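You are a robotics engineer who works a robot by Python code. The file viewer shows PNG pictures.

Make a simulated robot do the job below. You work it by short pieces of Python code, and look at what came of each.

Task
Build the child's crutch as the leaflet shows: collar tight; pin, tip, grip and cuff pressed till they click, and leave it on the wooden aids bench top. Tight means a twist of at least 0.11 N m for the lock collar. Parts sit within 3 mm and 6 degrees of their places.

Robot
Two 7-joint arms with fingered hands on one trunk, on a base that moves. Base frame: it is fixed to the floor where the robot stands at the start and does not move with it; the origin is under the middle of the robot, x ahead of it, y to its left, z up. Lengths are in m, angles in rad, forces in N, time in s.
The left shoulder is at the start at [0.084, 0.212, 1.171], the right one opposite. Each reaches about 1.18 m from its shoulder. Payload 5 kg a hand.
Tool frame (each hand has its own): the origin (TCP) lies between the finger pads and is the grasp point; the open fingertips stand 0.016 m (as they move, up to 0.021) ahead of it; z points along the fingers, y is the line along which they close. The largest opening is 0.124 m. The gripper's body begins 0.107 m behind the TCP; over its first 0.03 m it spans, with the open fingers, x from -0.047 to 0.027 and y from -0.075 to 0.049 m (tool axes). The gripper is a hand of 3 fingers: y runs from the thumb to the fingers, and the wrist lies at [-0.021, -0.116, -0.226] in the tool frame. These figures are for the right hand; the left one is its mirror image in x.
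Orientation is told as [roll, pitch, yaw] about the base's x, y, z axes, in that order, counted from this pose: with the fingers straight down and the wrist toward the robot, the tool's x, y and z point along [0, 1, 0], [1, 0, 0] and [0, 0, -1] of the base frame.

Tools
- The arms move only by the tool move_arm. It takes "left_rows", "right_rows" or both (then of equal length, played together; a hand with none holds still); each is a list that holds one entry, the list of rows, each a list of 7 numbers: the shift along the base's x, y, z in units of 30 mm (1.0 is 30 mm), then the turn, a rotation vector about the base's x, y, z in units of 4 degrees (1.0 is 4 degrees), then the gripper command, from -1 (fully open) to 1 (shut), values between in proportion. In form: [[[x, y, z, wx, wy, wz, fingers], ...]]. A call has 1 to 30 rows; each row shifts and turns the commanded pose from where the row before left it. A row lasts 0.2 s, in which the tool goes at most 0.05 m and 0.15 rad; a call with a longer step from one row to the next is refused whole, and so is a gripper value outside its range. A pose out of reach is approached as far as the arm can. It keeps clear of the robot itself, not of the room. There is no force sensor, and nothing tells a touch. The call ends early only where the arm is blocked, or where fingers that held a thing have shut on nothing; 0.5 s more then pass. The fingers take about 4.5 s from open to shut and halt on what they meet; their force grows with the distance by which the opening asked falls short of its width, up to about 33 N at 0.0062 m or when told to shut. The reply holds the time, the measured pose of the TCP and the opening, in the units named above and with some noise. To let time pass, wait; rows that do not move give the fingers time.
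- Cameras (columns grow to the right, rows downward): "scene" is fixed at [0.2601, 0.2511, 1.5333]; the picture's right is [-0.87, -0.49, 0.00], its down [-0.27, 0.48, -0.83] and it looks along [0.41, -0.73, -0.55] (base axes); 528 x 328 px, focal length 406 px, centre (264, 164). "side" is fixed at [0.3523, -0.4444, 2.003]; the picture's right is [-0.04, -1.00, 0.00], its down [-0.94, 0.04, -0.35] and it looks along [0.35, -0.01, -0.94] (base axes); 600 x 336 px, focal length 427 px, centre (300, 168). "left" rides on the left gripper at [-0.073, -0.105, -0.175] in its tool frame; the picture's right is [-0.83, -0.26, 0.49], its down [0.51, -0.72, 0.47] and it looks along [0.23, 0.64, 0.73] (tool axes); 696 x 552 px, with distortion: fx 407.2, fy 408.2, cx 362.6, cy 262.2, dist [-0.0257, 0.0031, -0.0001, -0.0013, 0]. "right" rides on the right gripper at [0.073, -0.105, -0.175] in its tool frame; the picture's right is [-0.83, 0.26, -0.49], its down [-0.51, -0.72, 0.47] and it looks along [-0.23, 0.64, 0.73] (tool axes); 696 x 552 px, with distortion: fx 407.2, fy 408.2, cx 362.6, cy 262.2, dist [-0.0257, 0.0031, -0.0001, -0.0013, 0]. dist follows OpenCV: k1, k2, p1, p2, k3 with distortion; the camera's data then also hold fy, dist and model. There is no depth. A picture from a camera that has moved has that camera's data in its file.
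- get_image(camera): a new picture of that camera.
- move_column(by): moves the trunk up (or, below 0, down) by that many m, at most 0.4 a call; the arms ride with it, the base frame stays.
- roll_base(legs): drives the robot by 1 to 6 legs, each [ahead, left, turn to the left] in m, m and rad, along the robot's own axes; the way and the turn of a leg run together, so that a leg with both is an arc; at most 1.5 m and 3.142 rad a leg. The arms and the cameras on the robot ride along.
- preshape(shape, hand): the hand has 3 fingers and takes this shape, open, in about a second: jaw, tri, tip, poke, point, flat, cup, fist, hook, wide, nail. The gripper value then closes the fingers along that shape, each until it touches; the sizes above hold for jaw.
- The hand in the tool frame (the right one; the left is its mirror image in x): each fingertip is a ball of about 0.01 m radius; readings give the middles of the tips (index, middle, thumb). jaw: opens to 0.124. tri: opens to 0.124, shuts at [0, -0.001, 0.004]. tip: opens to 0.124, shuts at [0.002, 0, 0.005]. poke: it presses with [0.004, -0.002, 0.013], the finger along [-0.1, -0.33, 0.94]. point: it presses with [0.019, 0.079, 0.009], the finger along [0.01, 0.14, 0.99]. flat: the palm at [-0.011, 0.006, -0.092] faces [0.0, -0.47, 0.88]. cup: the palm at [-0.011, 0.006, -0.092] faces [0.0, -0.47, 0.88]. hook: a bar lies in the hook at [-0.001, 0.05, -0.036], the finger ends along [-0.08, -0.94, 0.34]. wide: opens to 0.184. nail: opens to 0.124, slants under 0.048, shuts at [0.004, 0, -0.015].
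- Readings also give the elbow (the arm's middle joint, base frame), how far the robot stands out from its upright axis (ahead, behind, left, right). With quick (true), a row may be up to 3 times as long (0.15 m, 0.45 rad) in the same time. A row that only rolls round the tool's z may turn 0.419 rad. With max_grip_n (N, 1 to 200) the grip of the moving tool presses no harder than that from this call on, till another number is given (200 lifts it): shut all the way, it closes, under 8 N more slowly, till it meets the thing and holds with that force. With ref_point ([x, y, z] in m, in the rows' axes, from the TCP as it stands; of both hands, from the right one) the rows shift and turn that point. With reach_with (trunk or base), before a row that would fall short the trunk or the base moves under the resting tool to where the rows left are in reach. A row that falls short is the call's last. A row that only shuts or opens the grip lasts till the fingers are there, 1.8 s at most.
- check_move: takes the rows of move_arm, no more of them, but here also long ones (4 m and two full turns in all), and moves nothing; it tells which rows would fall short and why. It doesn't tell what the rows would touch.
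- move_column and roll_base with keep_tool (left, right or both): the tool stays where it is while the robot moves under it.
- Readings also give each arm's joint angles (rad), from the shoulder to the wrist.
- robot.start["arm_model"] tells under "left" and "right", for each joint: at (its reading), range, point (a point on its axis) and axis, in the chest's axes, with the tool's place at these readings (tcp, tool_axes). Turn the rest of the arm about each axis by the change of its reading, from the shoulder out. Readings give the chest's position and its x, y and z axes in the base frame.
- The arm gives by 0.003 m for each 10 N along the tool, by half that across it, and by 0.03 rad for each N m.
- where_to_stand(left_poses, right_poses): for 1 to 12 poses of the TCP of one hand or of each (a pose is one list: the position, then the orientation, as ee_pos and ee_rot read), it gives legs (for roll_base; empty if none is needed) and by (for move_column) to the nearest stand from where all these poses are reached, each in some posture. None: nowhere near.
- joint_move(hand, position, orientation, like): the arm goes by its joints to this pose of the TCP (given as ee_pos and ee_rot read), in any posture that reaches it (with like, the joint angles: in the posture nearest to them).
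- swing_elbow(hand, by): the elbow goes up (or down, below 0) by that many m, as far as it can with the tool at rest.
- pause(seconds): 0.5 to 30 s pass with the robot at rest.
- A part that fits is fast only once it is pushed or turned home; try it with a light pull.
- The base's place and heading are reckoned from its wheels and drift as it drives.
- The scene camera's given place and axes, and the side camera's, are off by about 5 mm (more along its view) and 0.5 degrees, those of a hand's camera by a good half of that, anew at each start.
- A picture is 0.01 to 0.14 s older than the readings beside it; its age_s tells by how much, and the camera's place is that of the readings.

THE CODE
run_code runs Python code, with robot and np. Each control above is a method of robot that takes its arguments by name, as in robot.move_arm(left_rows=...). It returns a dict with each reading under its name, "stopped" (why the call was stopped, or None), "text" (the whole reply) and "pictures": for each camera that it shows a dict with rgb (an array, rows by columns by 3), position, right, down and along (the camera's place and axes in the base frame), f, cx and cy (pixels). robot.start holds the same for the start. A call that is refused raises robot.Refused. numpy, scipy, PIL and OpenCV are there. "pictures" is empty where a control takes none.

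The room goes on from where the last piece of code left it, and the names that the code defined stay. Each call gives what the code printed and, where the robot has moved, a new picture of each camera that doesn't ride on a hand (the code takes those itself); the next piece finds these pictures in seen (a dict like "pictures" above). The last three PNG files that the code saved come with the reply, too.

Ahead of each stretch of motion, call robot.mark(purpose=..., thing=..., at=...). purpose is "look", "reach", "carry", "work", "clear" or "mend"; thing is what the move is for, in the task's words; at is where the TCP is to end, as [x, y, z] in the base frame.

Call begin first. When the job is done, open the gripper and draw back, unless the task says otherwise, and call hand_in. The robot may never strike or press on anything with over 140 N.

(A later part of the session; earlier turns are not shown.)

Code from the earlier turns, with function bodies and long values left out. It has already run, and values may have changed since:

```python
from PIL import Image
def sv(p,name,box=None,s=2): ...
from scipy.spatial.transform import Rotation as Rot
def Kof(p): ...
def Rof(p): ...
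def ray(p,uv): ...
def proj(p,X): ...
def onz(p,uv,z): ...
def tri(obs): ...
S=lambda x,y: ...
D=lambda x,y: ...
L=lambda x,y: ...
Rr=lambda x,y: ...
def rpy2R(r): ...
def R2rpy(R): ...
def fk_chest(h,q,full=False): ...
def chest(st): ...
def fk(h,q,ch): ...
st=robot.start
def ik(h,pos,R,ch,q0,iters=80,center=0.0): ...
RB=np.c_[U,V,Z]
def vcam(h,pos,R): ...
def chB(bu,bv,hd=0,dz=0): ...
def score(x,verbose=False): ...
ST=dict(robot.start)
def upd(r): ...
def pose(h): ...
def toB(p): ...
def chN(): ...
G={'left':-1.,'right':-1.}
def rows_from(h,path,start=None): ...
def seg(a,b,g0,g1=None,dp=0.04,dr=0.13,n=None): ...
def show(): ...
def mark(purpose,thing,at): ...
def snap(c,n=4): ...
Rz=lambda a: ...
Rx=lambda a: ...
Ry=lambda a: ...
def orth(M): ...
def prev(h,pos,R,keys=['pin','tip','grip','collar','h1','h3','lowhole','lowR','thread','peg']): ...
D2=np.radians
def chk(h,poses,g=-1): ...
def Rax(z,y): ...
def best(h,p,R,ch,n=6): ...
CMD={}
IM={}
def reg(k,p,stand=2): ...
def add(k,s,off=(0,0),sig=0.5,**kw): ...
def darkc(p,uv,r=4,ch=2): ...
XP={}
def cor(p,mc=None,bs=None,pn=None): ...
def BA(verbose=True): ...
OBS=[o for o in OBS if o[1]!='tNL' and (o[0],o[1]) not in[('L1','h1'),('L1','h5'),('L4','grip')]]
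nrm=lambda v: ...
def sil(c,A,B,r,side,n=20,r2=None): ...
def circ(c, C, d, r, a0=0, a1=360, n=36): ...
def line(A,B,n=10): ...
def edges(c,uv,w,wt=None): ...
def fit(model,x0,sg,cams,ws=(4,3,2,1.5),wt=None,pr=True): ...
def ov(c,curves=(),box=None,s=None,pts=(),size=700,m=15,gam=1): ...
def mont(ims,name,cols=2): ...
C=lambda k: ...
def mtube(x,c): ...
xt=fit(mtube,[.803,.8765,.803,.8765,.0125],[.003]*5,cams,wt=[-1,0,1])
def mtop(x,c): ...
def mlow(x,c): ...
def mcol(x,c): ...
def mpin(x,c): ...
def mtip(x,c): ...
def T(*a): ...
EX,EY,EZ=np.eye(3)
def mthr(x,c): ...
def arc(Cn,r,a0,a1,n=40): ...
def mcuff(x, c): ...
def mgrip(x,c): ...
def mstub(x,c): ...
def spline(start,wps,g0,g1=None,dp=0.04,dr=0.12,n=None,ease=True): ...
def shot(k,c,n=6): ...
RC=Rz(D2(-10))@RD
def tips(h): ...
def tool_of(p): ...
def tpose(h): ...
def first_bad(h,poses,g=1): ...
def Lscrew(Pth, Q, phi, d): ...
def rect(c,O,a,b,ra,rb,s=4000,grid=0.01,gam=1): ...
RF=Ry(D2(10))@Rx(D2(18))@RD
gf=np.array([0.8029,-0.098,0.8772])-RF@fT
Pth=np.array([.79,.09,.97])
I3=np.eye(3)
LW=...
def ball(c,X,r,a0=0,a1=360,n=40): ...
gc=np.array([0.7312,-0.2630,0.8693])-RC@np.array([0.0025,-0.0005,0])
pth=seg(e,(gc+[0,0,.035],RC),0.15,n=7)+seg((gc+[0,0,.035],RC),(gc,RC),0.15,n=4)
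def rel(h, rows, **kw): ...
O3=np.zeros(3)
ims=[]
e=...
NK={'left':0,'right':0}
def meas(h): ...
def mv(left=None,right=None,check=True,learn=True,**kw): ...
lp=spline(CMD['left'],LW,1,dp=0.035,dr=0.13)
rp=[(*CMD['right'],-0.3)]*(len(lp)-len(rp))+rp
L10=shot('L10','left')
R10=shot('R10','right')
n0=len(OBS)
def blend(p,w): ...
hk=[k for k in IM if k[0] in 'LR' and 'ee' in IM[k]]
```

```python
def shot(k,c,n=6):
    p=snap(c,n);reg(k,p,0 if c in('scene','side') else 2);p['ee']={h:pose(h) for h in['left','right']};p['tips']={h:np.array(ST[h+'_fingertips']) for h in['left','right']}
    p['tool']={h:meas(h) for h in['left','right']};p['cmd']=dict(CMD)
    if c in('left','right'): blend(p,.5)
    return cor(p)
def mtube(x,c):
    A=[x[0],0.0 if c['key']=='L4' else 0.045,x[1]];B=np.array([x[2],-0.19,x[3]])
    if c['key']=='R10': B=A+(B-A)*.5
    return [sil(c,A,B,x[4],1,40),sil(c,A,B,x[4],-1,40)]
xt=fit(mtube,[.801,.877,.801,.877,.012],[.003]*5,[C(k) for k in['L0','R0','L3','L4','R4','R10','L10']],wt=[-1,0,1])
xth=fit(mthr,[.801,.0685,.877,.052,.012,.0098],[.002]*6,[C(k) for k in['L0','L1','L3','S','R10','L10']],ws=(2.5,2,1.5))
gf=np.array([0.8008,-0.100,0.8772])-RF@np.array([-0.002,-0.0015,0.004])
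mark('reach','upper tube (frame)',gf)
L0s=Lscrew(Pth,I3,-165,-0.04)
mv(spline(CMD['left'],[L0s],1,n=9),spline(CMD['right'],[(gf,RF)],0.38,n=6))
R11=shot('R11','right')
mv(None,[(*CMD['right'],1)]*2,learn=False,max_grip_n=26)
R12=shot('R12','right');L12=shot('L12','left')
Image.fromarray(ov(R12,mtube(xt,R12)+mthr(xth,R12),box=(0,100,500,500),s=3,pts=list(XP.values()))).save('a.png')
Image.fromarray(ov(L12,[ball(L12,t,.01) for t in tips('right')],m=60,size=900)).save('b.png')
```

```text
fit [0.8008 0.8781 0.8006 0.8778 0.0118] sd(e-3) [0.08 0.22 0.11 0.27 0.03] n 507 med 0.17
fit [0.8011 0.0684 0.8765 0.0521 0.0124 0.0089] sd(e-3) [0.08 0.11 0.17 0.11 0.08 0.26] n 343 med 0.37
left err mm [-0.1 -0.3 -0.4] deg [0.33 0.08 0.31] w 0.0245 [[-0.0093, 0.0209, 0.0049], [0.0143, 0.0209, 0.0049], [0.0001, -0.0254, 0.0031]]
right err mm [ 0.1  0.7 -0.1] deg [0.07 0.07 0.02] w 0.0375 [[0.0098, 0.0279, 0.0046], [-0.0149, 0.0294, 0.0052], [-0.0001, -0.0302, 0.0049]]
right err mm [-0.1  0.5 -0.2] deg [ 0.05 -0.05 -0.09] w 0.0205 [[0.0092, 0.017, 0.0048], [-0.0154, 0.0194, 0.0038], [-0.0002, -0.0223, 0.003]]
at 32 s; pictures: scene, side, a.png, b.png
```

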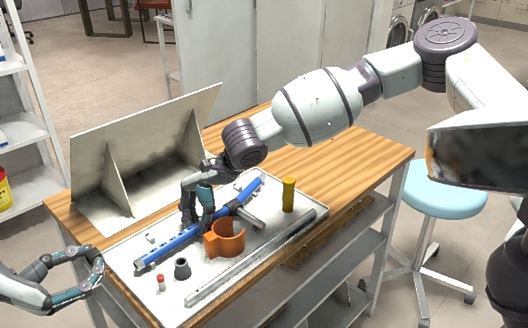

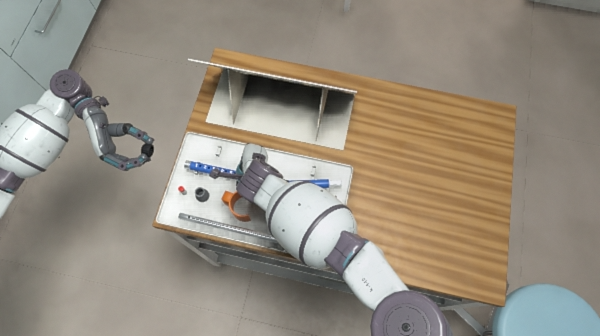

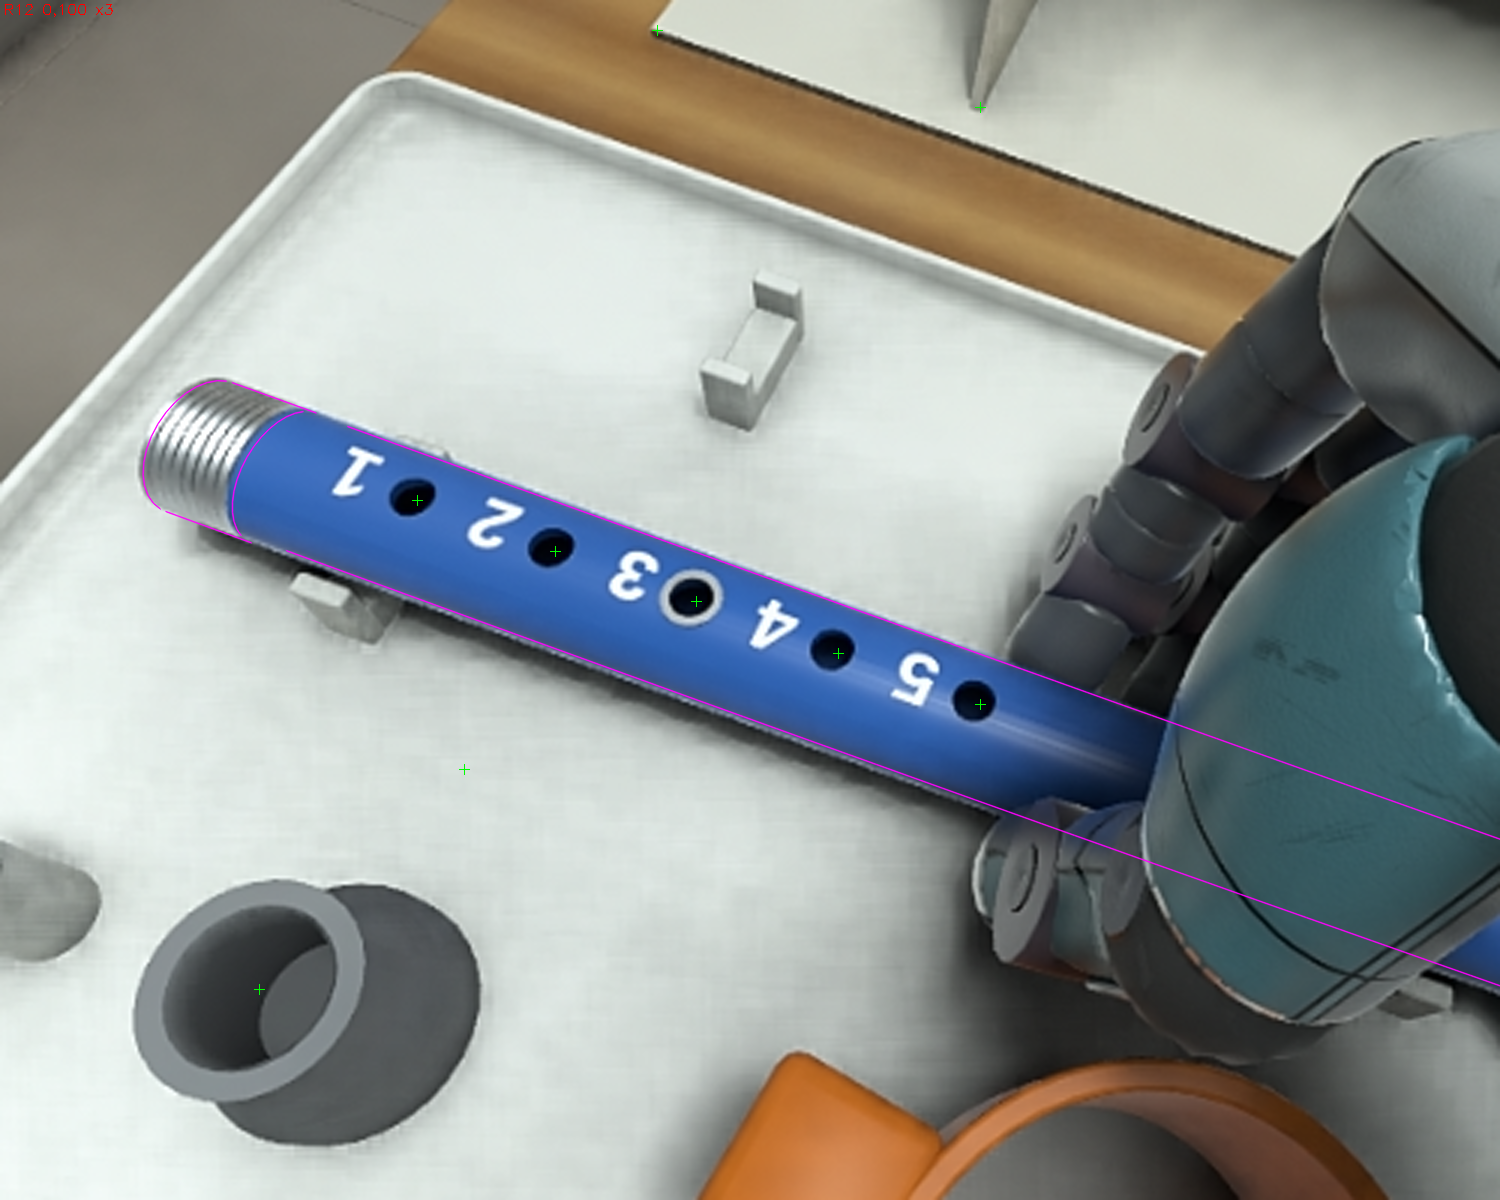

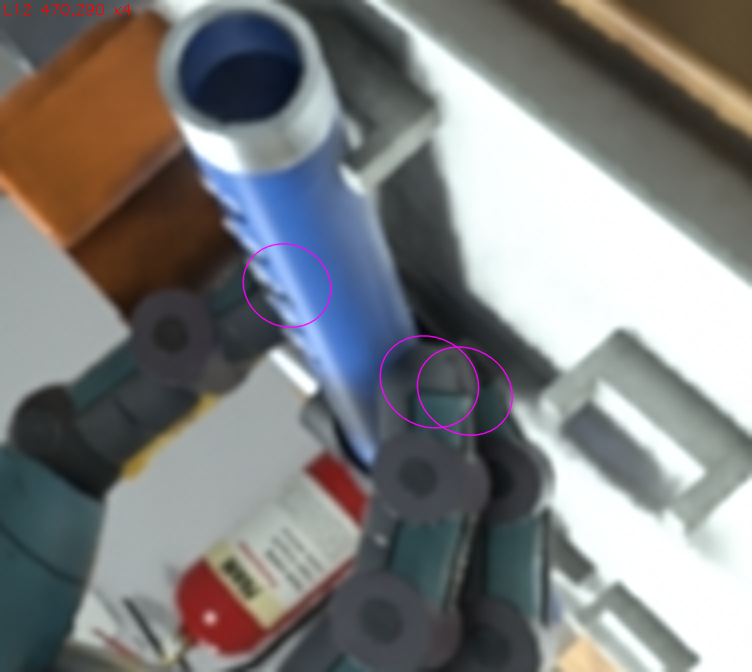

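```python
F0=np.array([0.8009,0.0684,0.8772])   # thread end centre in the cradles
gR=CMD['right'];dF=Pth-F0
mark('carry','upper tube (frame)',gR[0]+dF)
pth=[(gR[0]+np.array([dF[0]*a,dF[1]*a,z]),gR[1],1) for z,a in[(.005,0),(.013,0),(.025,.05),(.042,.25),(.06,.5),(.076,.75),(.087,.92),(dF[2],1)]]
mv(None,pth)
R13=shot('R13','right');L13=shot('L13','left');S13=shot('S13','scene')
def FR(x): return np.array(x[:3]),Rot.from_rotvec(x[3:6]).as_matrix()
RT=0.0118
def holec(o,Q,y,r=.00335,R_=RT,n=16):
    a=np.linspace(0,2*np.pi,n);return o+np.c_[r*np.cos(a),y+r*np.sin(a),np.sqrt(R_**2-(r*np.cos(a))**2)]@Q.T
def mframe(x,c,thread=True,y0=-.02,y1=-.14):
    o,Q=FR(x);f=lambda y:o+Q[:,1]*y
    cs=[sil(c,f(y0),f(y1),RT,s,30) for s in(1,-1)]
    if thread: cs+=[sil(c,f(-.001),f(-.015),.0123,s,8) for s in(1,-1)]+[circ(c,f(-.0162),Q[:,1],.0122,-70,70,16),circ(c,f(0),Q[:,1],.012,*((-80,80) if (c['position']-o)@Q[:,1]<0 else (100,260)),16)]
    if nrm(c['position']-f(-.1))@Q[:,2]>.5: cs+=[holec(o,Q,-.0453-.025*i) for i in range(5)]
    return cs
x12=fit(mframe,np.r_[F0,0,0,0],[.003]*3+[.03]*3,[R12])
xf=fit(mframe,np.r_[Pth,0,0,0],[.003]*3+[.03]*3,[R13],ws=(8,5,3,2))
mont([ov(c,mframe(xf,c),m=70,size=1000,gam=.7) for c in(R13,L13,S13)],'a.png')
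```

```text
right err mm [-0.1  0.1 -0. ] deg [ 0.22 -0.01 -0.04] w 0.0197 [[0.009, 0.0167, 0.0048], [-0.016, 0.0194, 0.005], [-0.0005, -0.0219, 0.0033]]
fit [ 0.8012  0.0688  0.8775 -0.0173  0.0181 -0.0078] sd(e-3) [0.11 0.22 0.23 5.19 8.97 2.29] n 184 med 0.42
fit [ 0.796   0.0915  0.9714  0.0338  0.0306 -0.0249] sd(e-3) [ 0.41  0.41  0.92 14.12 16.43  5.6 ] n 89 med 0.54
a.png cell 924 820
at 34 s; pictures: scene, side, a.png
```

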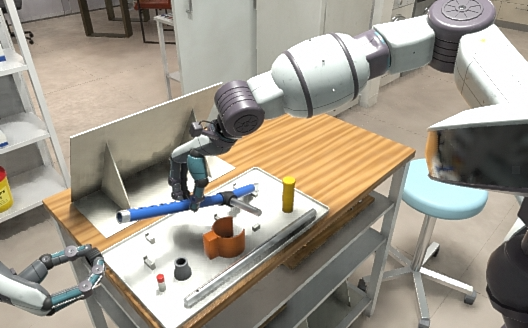

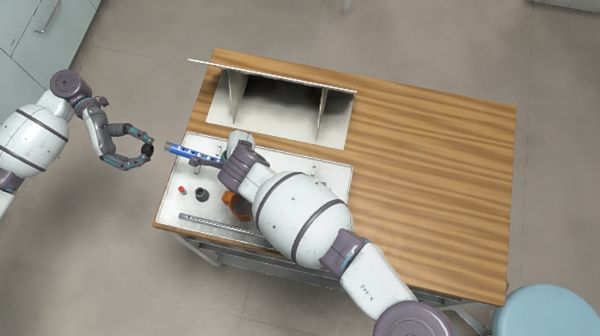

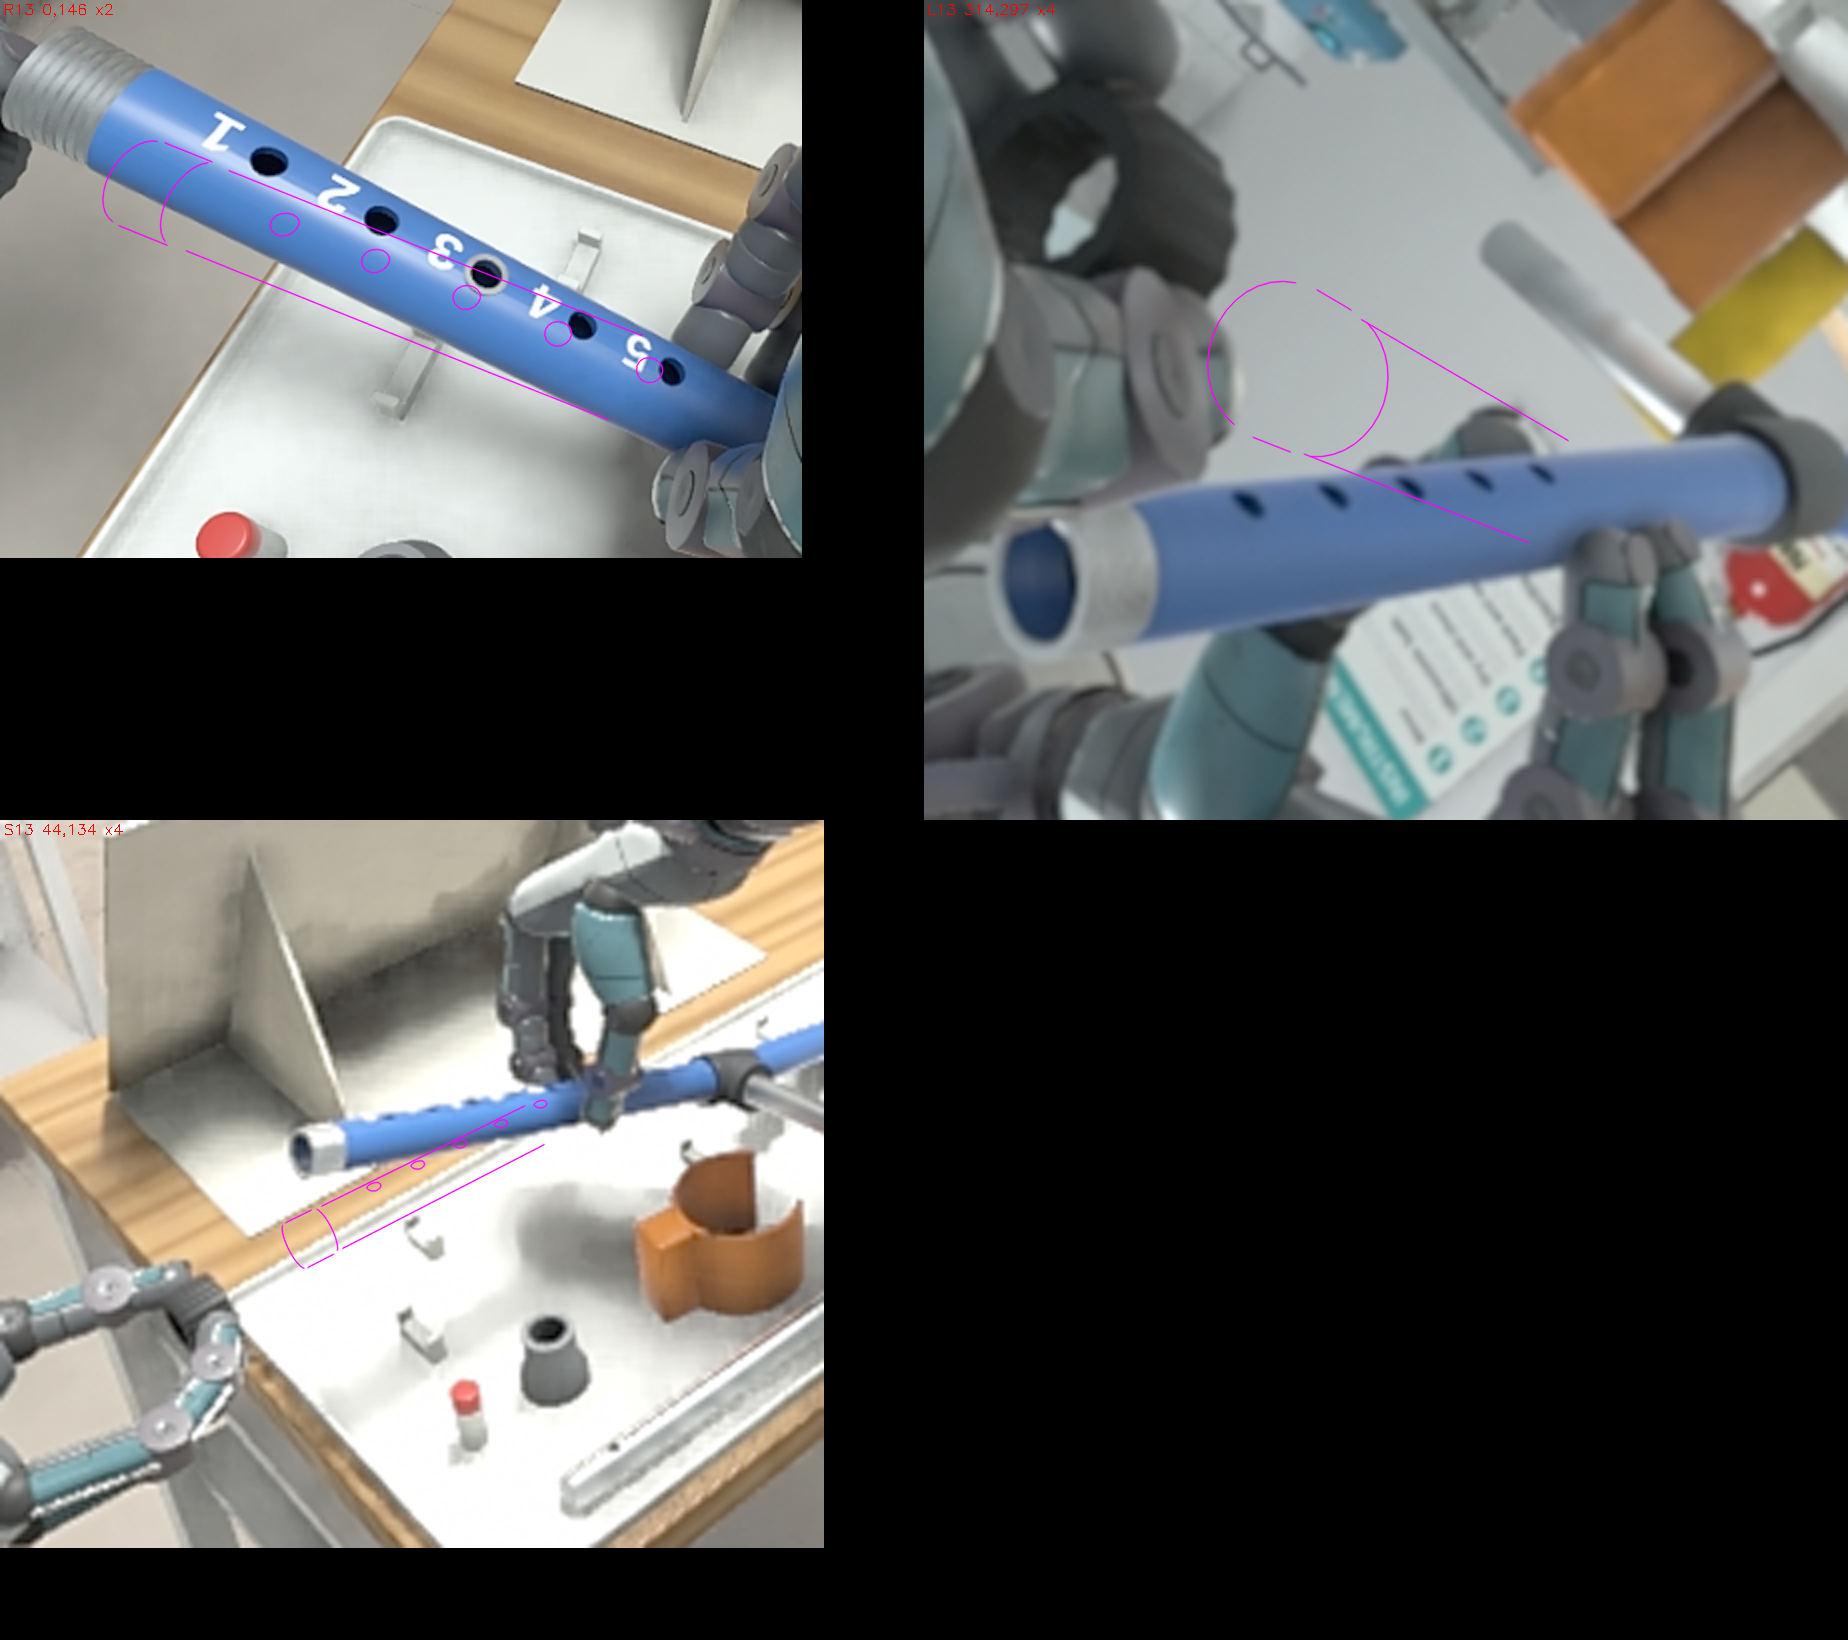

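```python
a=T('L13',(314+(1040-924)/4,297+587/4),'S13',(44+302/4,134+(1155-820)/4))
d=nrm(a-(Pth+[0,-.168,0]));x0=np.r_[a,d[2],0,-d[0]];print(x0)
xf=fit(mframe,x0,[.003]*3+[.03,.08,.03],[R13,L13,S13],ws=(8,5,3,2))
upd(robot.pause(seconds=1.0))
R14=shot('R14','right');L14=shot('L14','left');S14=shot('S14','scene')
xf2=fit(mframe,xf,[.003]*3+[.03,.08,.03],[R14,L14,S14],ws=(8,5,3,2))
DT=np.array([np.sin(D2(15)),-np.cos(D2(15)),0]);JN=np.array([0,-.2803,0])
def mrest(x,c):
    o,Q=FR(x);f=lambda v:o+Q@v
    return [sil(c,f(JN+DT*.025),f(JN+DT*.128),RT,s,20) for s in(1,-1)]+[sil(c,f(JN-EX*.026),f(JN-EX*.111),.009,s,16) for s in(1,-1)]
mont([ov(c,mframe(xf2,c)+mrest(xf2,c)+[ball(c,t,.01) for t in tips('right')],m=20,size=1000,gam=.8) for c in(R14,L14,S14)],'a.png')
o,Q=FR(xf2);print([Q.T@(t-o) for t in tips('right')],o+Q@(JN+DT*.165))
```

```text
[0.7915 0.0789 1.0273] [ 0.7 -2.5 -0.4 -0.7]
[ 0.7915  0.0789  1.0273  0.3429  0.     -0.009 ]
fit [0.7906 0.0802 1.0278 0.3617 0.1254 0.0177] sd(e-3) [ 0.13  0.12  0.2   3.87 11.07  2.48] n 383 med 0.46
fit [0.7918 0.0802 1.0283 0.365  0.1315 0.0121] sd(e-3) [ 0.12  0.12  0.19  3.87 11.04  2.41] n 389 med 0.47
a.png cell 925 456
[array([ 0.019 , -0.1595, -0.0002]), array([ 0.0205, -0.1845,  0.0007]), array([-0.0197, -0.166 ,  0.0034])] [ 0.8289 -0.329   0.8661]
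at 35 s; pictures: scene, side, a.png
```

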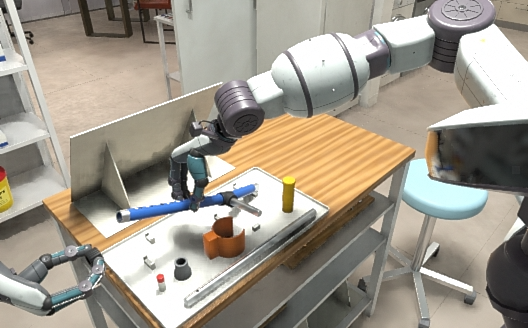

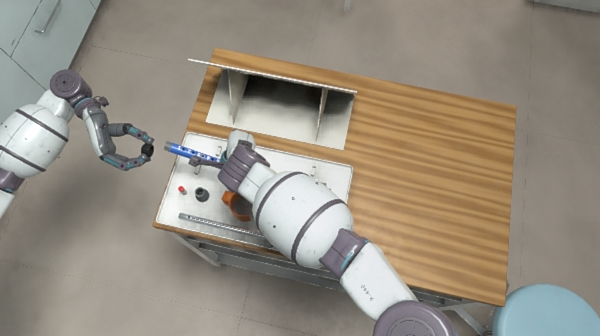

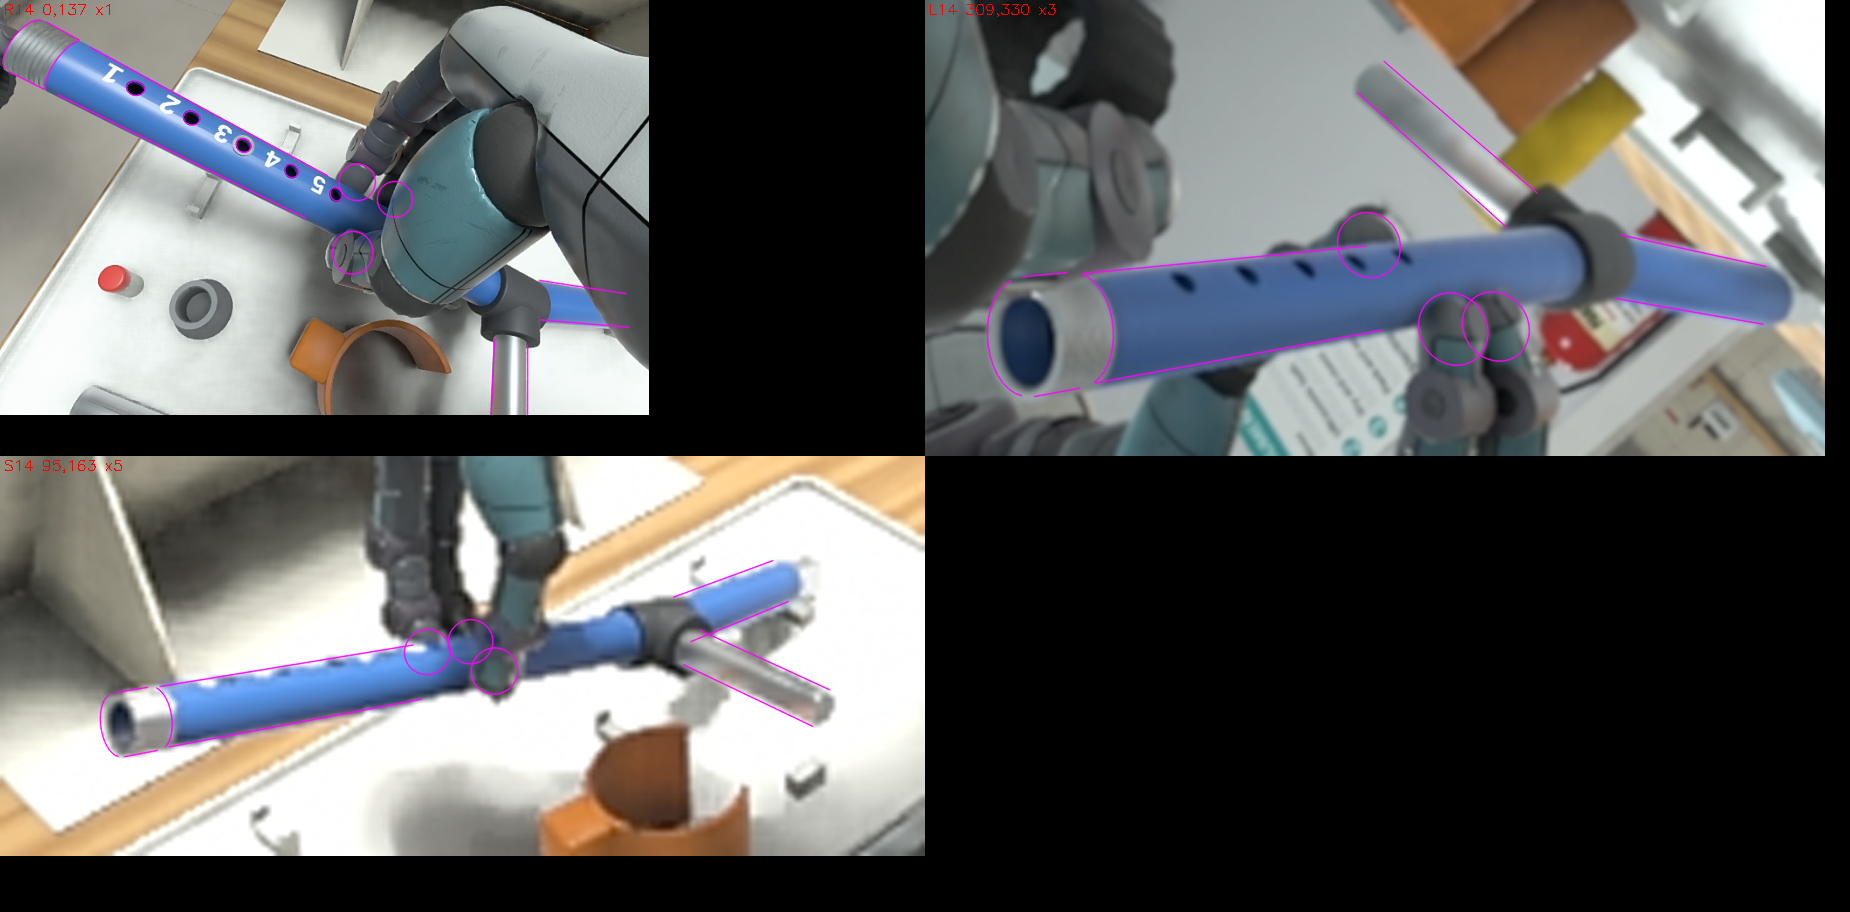

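```python
def mfull(x,c):
    r=mrest(x,c)
    if c['name']=='right': r=[a[:6] for a in r]
    return mframe(x,c)+r
xa=fit(mfull,xf,[.003]*3+[.03,.08,.03],[R13,L13,S13],ws=(3,2,1.5))
xf=fit(mfull,xf2,[.003]*3+[.03,.08,.03],[R14,L14,S14],ws=(3,2,1.5))
print([ (darkc(R14,proj(R14,holec(*FR(xf),-.0453-.025*i).mean(0)),10)-darkc(R13,proj(R14,holec(*FR(xf),-.0453-.025*i).mean(0)),10)).round(2) for i in range(5)])
print('cradles',onz(S14,(256,227),.86),onz(S14,(212,236),.86),onz(S14,(149.5,262.5),.86),onz(C('R4'),(258,208),.865))
def mcolT(x,c,tool):  # x: mouth centre in tool, tilt
    p,R=tool;d=R@nrm([x[3],x[4],1]);A=p+R@x[:3];B=A-d*.0223
    front=(c['position']-A)@d>0
    return [circ(c,A,d,.0168,*((-180,180) if front else (-80,80)),30),sil(c,A,B+d*.004,.0168,1,10),sil(c,A,B+d*.004,.0168,-1,10)]+([circ(c,B+d*.004,d,.0168,-80,80,16)] if front else [circ(c,B,d,.0101,-180,180,30)])
mc_=lambda x,c:mcolT(x,c,c['tool']['left'] if 'tool' in c else c['ee']['left'])
IM['R9']['tool']=IM['L9']['tool']={'left':tool_of(IM['L9'])}
cams=[C('L9'),C('R9'),L14,S14]
xct=fit(mc_,[.0025,-.001,.016,0,0],[.001,.001,.002,.04,.04],cams,ws=(4,3,2))
mont([ov(c,mc_(xct,c),m=12,size=500,gam=.6) for c in cams]+[ov(S14,box=(225,170,285,230),s=9),ov(L14,box=(540,360,660,480),s=4)],'a.png',3)
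o,Q=FR(xf)
def align(a,b):
    v=np.cross(a,b);return Rot.from_rotvec(nrm(v)*np.arctan2(np.linalg.norm(v),a@b)).as_matrix()
QA=align(EY,Q[:,1]);cT=xct[:3].copy()
for lo in(-165,-155,-145):
    print(lo,first_bad('left',[Lscrew(o,QA,a,0) for a in range(lo,360,20)]))
```

```text
fit [0.7908 0.0802 1.0278 0.3627 0.1446 0.0193] sd(e-3) [0.09 0.09 0.12 0.8  2.83 1.1 ] n 526 med 0.47
fit [0.792  0.0803 1.0282 0.3641 0.1414 0.0107] sd(e-3) [0.09 0.09 0.12 0.79 2.76 1.04] n 528 med 0.51
[array([ 0.98, -1.82]), array([ 0.64, -1.42]), array([ 0.25, -0.93]), array([ 0.08, -0.59]), array([-0.13, -0.15])]
cradles [ 0.7167 -0.2119  0.86  ] [ 0.7694 -0.1162  0.86  ] [0.8034 0.0343 0.86  ] [ 0.8067 -0.3026  0.865 ]
fit [ 0.0032 -0.0009  0.0158  0.0037  0.0047] sd(e-3) [0.15 0.19 0.24 8.69 9.48] n 265 med 0.42
a.png cell 540 540
-165 (19, 'row 20, 21, 22, 23, 24, 25, 26, 27 (row 20: joint 6, 7 at its end (1 is at the sho')
-155 (19, 'row 20, 21, 22, 23, 24, 25, 26 (row 20: joint 6, 7 at its end (1 is at the shoulde')
-145 (18, 'row 19, 20, 21, 22, 23, 24, 25, 26 (row 19: joint 6, 7 at its end (1 is at the sho')
at 35 s; pictures: scene, side, a.png
```

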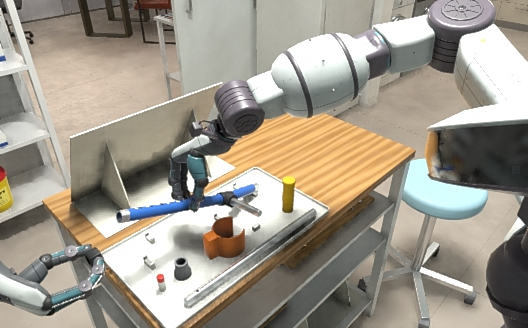

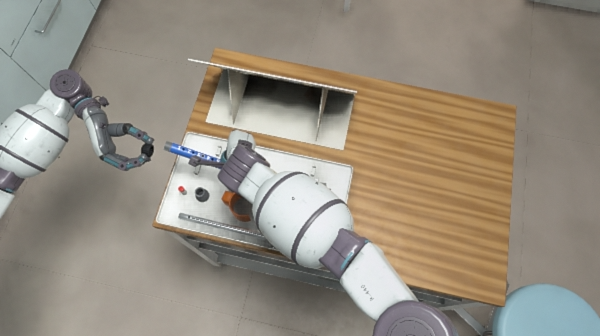

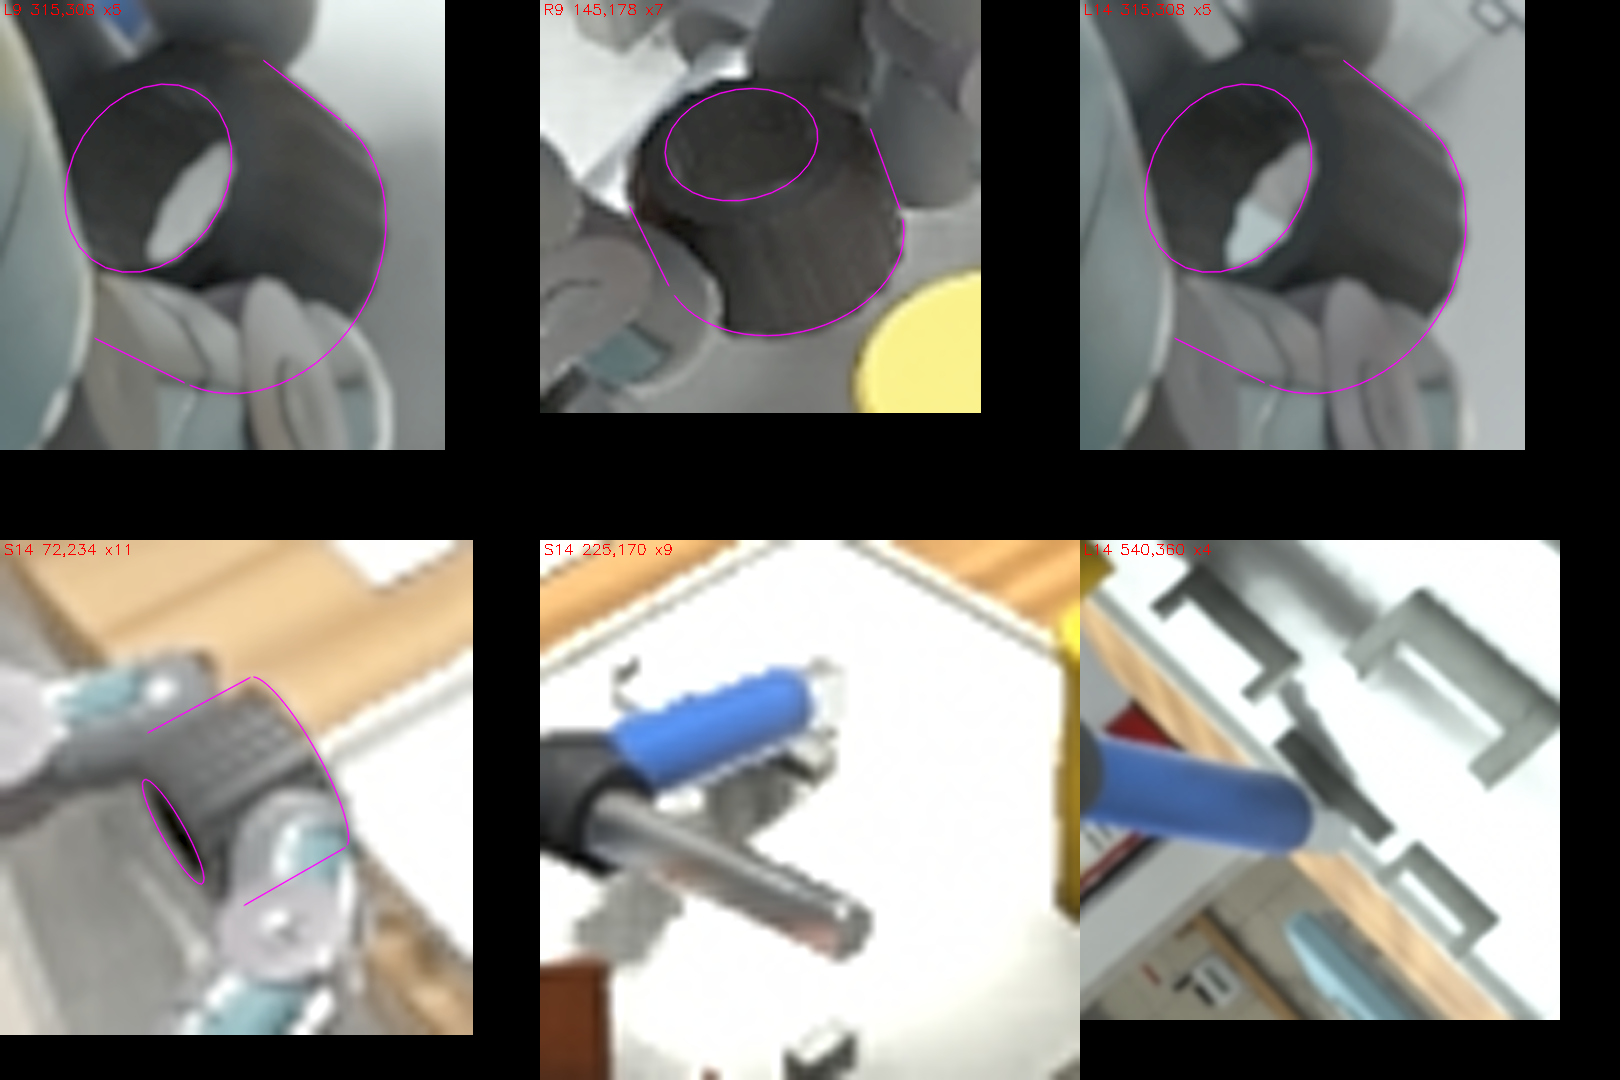

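```python
mark('carry','lock collar',Lscrew(o,QA,-165,0)[0])
mv(spline(CMD['left'],[Lscrew(o-[0,0,.008],QA,-165,-0.025),Lscrew(o,QA,-165,-0.007)],1,n=7),max_grip_n=12)
R15=shot('R15','right');L15=shot('L15','left');S15=shot('S15','scene');D15=shot('D15','side')
xf=fit(mfull,xf,[.003]*3+[.03,.08,.03],[R15,L15,S15],ws=(4,3,2,1.5))
xct2=fit(mc_,xct,[.001,.001,.002,.02,.02],[L15,S15,D15],ws=(3,2))
o,Q=FR(xf);e=L15['tool']['left']
print('mouth in frame axes',Q.T@(e[0]+e[1]@xct2[:3]-o),Q.T@e[1][:,2], 'old',Q.T@(e[0]+e[1]@xct[:3]-o))
mont([ov(c,mc_(xct2,c)+mframe(xf,c)[2:6],m=30,size=800,gam=.6) for c in(R15,L15,S15,D15)],'a.png')
```

```text
left err mm [ 0.9 -0.8 -1.2] deg [-0.08  0.15  0.02] w 0.0241 [[-0.0092, 0.0202, 0.0043], [0.0156, 0.0207, 0.0051], [0.0017, -0.0251, 0.0033]]
fit [0.792  0.0788 1.0323 0.3903 0.1503 0.0228] sd(e-3) [0.14 0.1  0.13 0.78 2.71 1.62] n 396 med 0.63
fit [ 0.0035 -0.001   0.0159 -0.0124  0.0141] sd(e-3) [ 0.19  0.24  0.25 10.02 10.76] n 202 med 0.47
mouth in frame axes [ 0.0018  0.0056 -0.0047] [-0.013  -0.9996  0.0267] old [ 0.0018  0.0057 -0.0051]
a.png cell 800 792
at 37 s; pictures: scene, side, a.png
```

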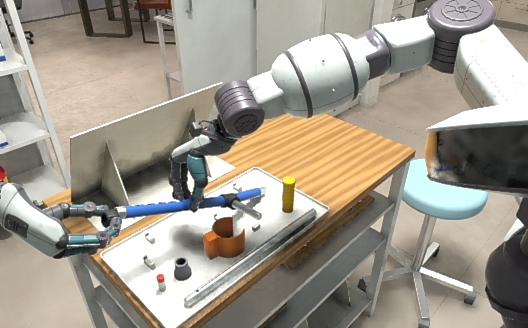

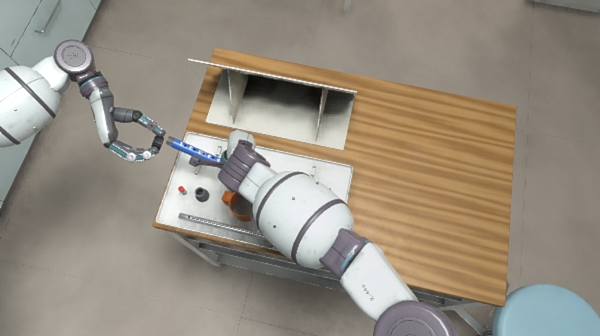

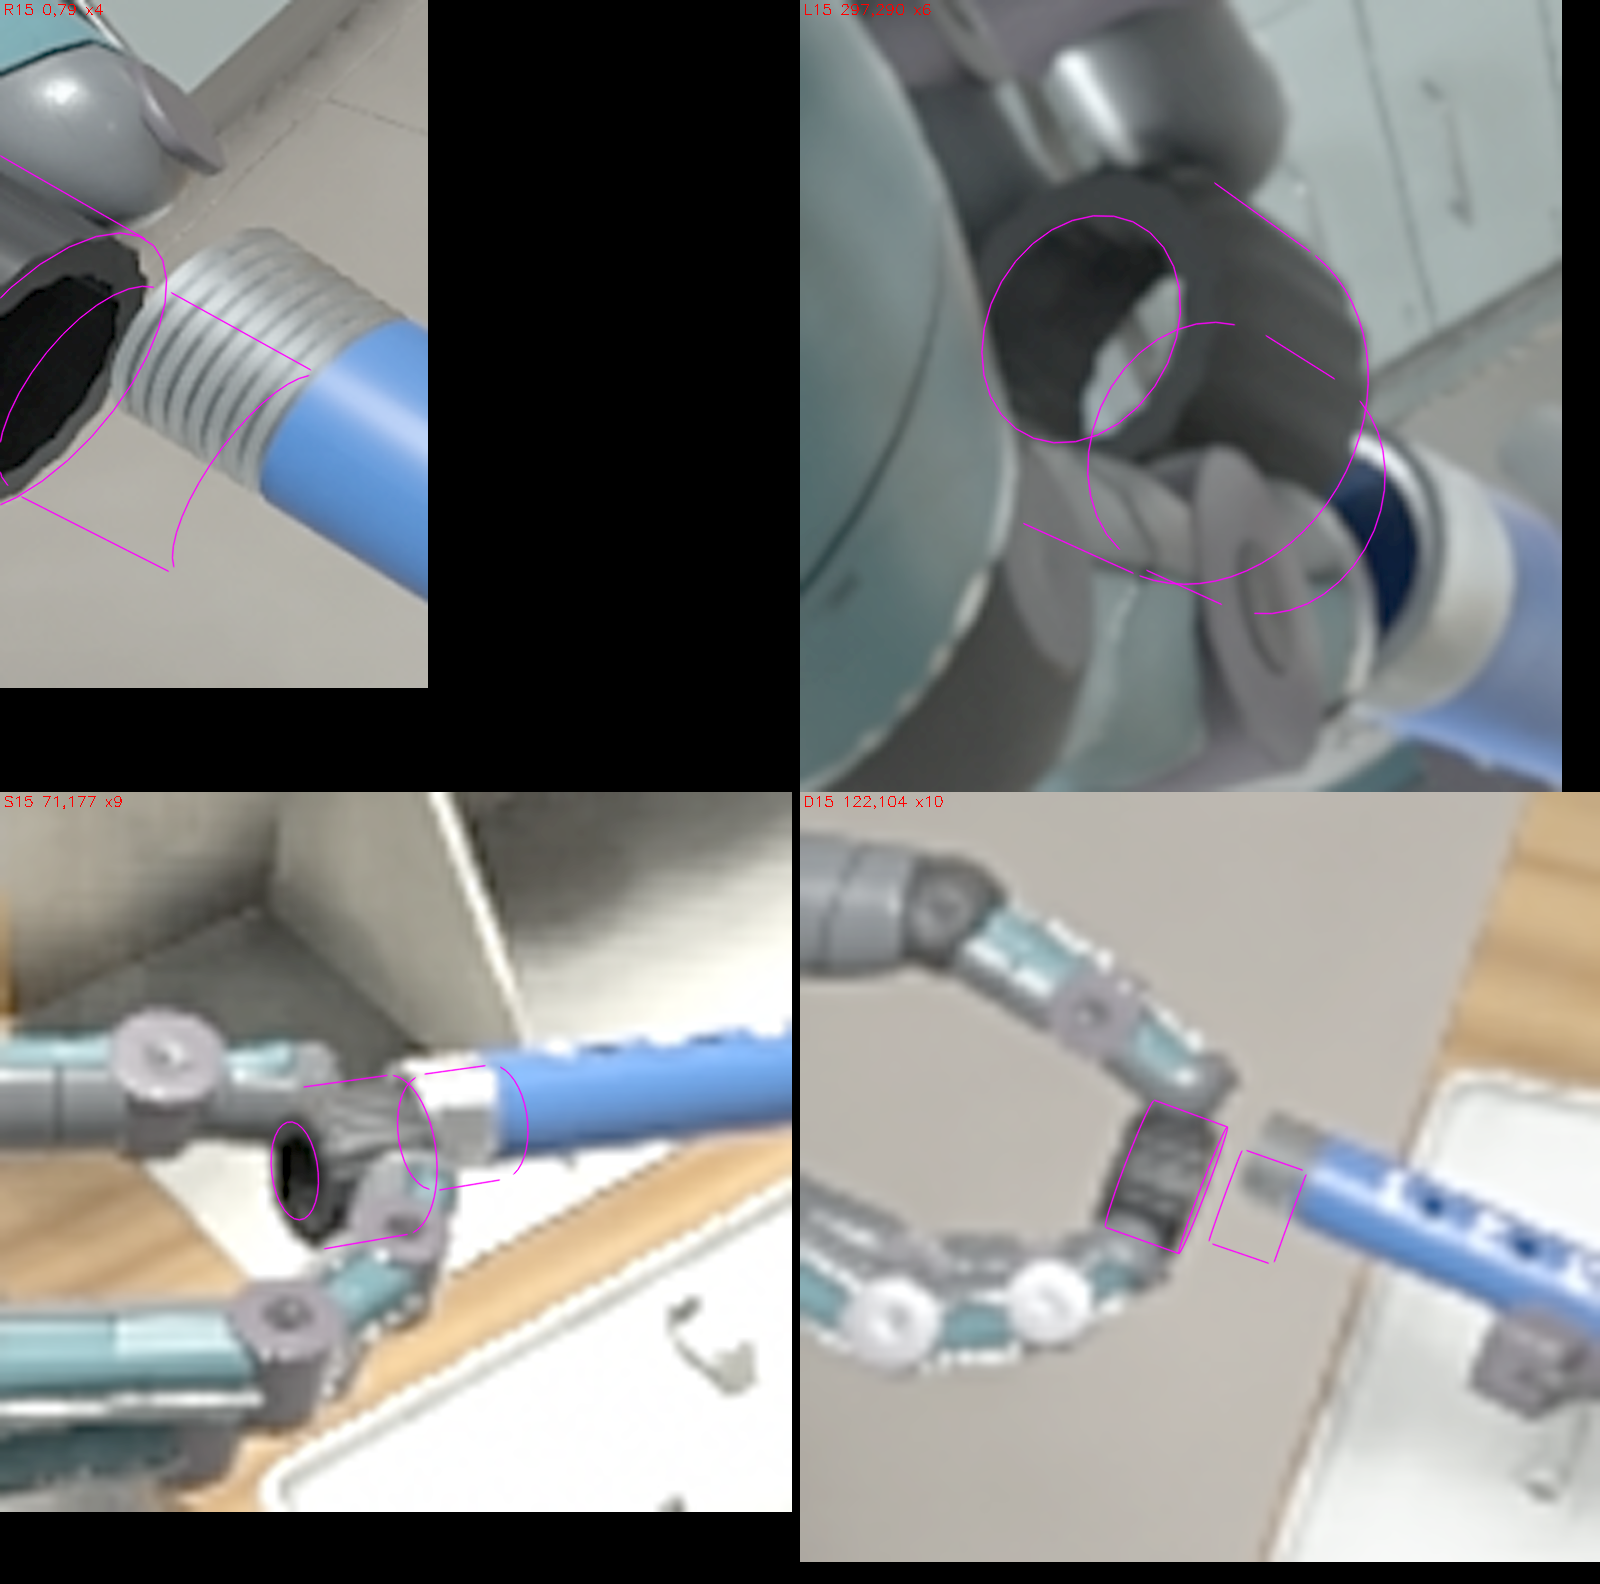

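```python
print(ST['text'])
a=T('D15',(122+455/10,104+(1160-792)/10),'S15',(71+415/9,177+(1112-792)/9),'R15',(195/4,79+320/4))
d=nrm(a-(Pth+[0,-.168,0]));x0=np.r_[a,d[2],0.14,-d[0]];print(x0)
def mfull(x,c):
    r=mrest(x,c)
    if c['name']=='right': r=[a[:6] for a in r]
    return mframe(x,c)+r
xf=fit(mframe,x0,[.003]*3+[.03,.08,.03],[R15,L15,S15],ws=(10,8,5,3,2))
xf=fit(mfull,xf,[.003]*3+[.03,.08,.03],[R15,L15,S15],ws=(5,3,2,1.5))
o,Q=FR(xf);print([Q.T@(t-o) for t in tips('right')],o+Q@(JN+DT*.165))
mont([ov(c,mfull(xf,c)+[ball(c,t,.01) for t in tips('right')],m=20,size=1000,gam=.8) for c in(R15,L15,S15)],'a.png')
mont([ov(C(k),box=(290,250,440,450),s=4,gam=.7) for k in['R12','R14','R15']],'b.png',3)
```

```text
t: 37.0
left_ee_pos: [0.7934, -0.102, 1.0319]
left_ee_rot: [1.198, 0.239, 2.778]
left_gripper_width: 0.0241
left_shape: jaw
left_fingertips: [[-0.0092, 0.0202, 0.0043], [0.0156, 0.0207, 0.0051], [0.0017, -0.0251, 0.0033]]
left_joint angles: [2.185, 0.712, -1.707, 1.215, 2.758, -1.731, 3.007]
left_elbow: [0.6056, 0.3344, 1.1901]
right_ee_pos: [0.7474, -0.2756, 0.9732]
right_ee_rot: [0.318, 0.176, -0.254]
right_gripper_width: 0.0191
right_shape: jaw
right_fingertips: [[0.007, 0.0178, 0.0049], [-0.0153, 0.0168, 0.0042], [0.0008, -0.0221, 0.0035]]
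right_joint angles: [-0.585, 2.447, 1.061, 1.862, 1.456, -0.824, 1.365]
right_elbow: [0.3232, -0.6209, 1.3186]
left joints allow a turn about the tool's z of: [2.793, 0.0]
trunk travel left (down, up): [-0.366, 0.197]
robot x, y, heading: [0.0204, -0.0288, -0.265]
stands out: [0.933, 0.28, 0.58, 0.586]
chest position: [0.0854, -0.0451, 1.1828]
chest axes: [[0.8222, -0.2169, -0.5263], [0.2551, 0.9669, 0.0001], [0.5088, -0.1344, 0.8503]]
[0.8036 0.0762 1.0304] [-0.2 -0.1 -0.3 -0.4  1.3  2.6]
[ 0.8036  0.0762  1.0304  0.3636  0.14   -0.0816]
fit [ 0.8062  0.0791  1.0281  0.3723  0.1532 -0.0753] sd(e-3) [ 0.12  0.1   0.16  2.68 12.05  2.25] n 370 med 0.45
fit [ 0.8065  0.0792  1.0278  0.3707  0.1502 -0.0781] sd(e-3) [0.09 0.07 0.09 0.56 2.3  0.84] n 510 med 0.46
[array([ 0.0202, -0.1598, -0.0002]), array([ 0.0202, -0.182 ,  0.0018]), array([-0.0194, -0.1675,  0.0028])] [ 0.8031 -0.3314  0.865 ]
a.png cell 945 592
b.png cell 600 800
at 37 s; pictures: a.png, b.png
```

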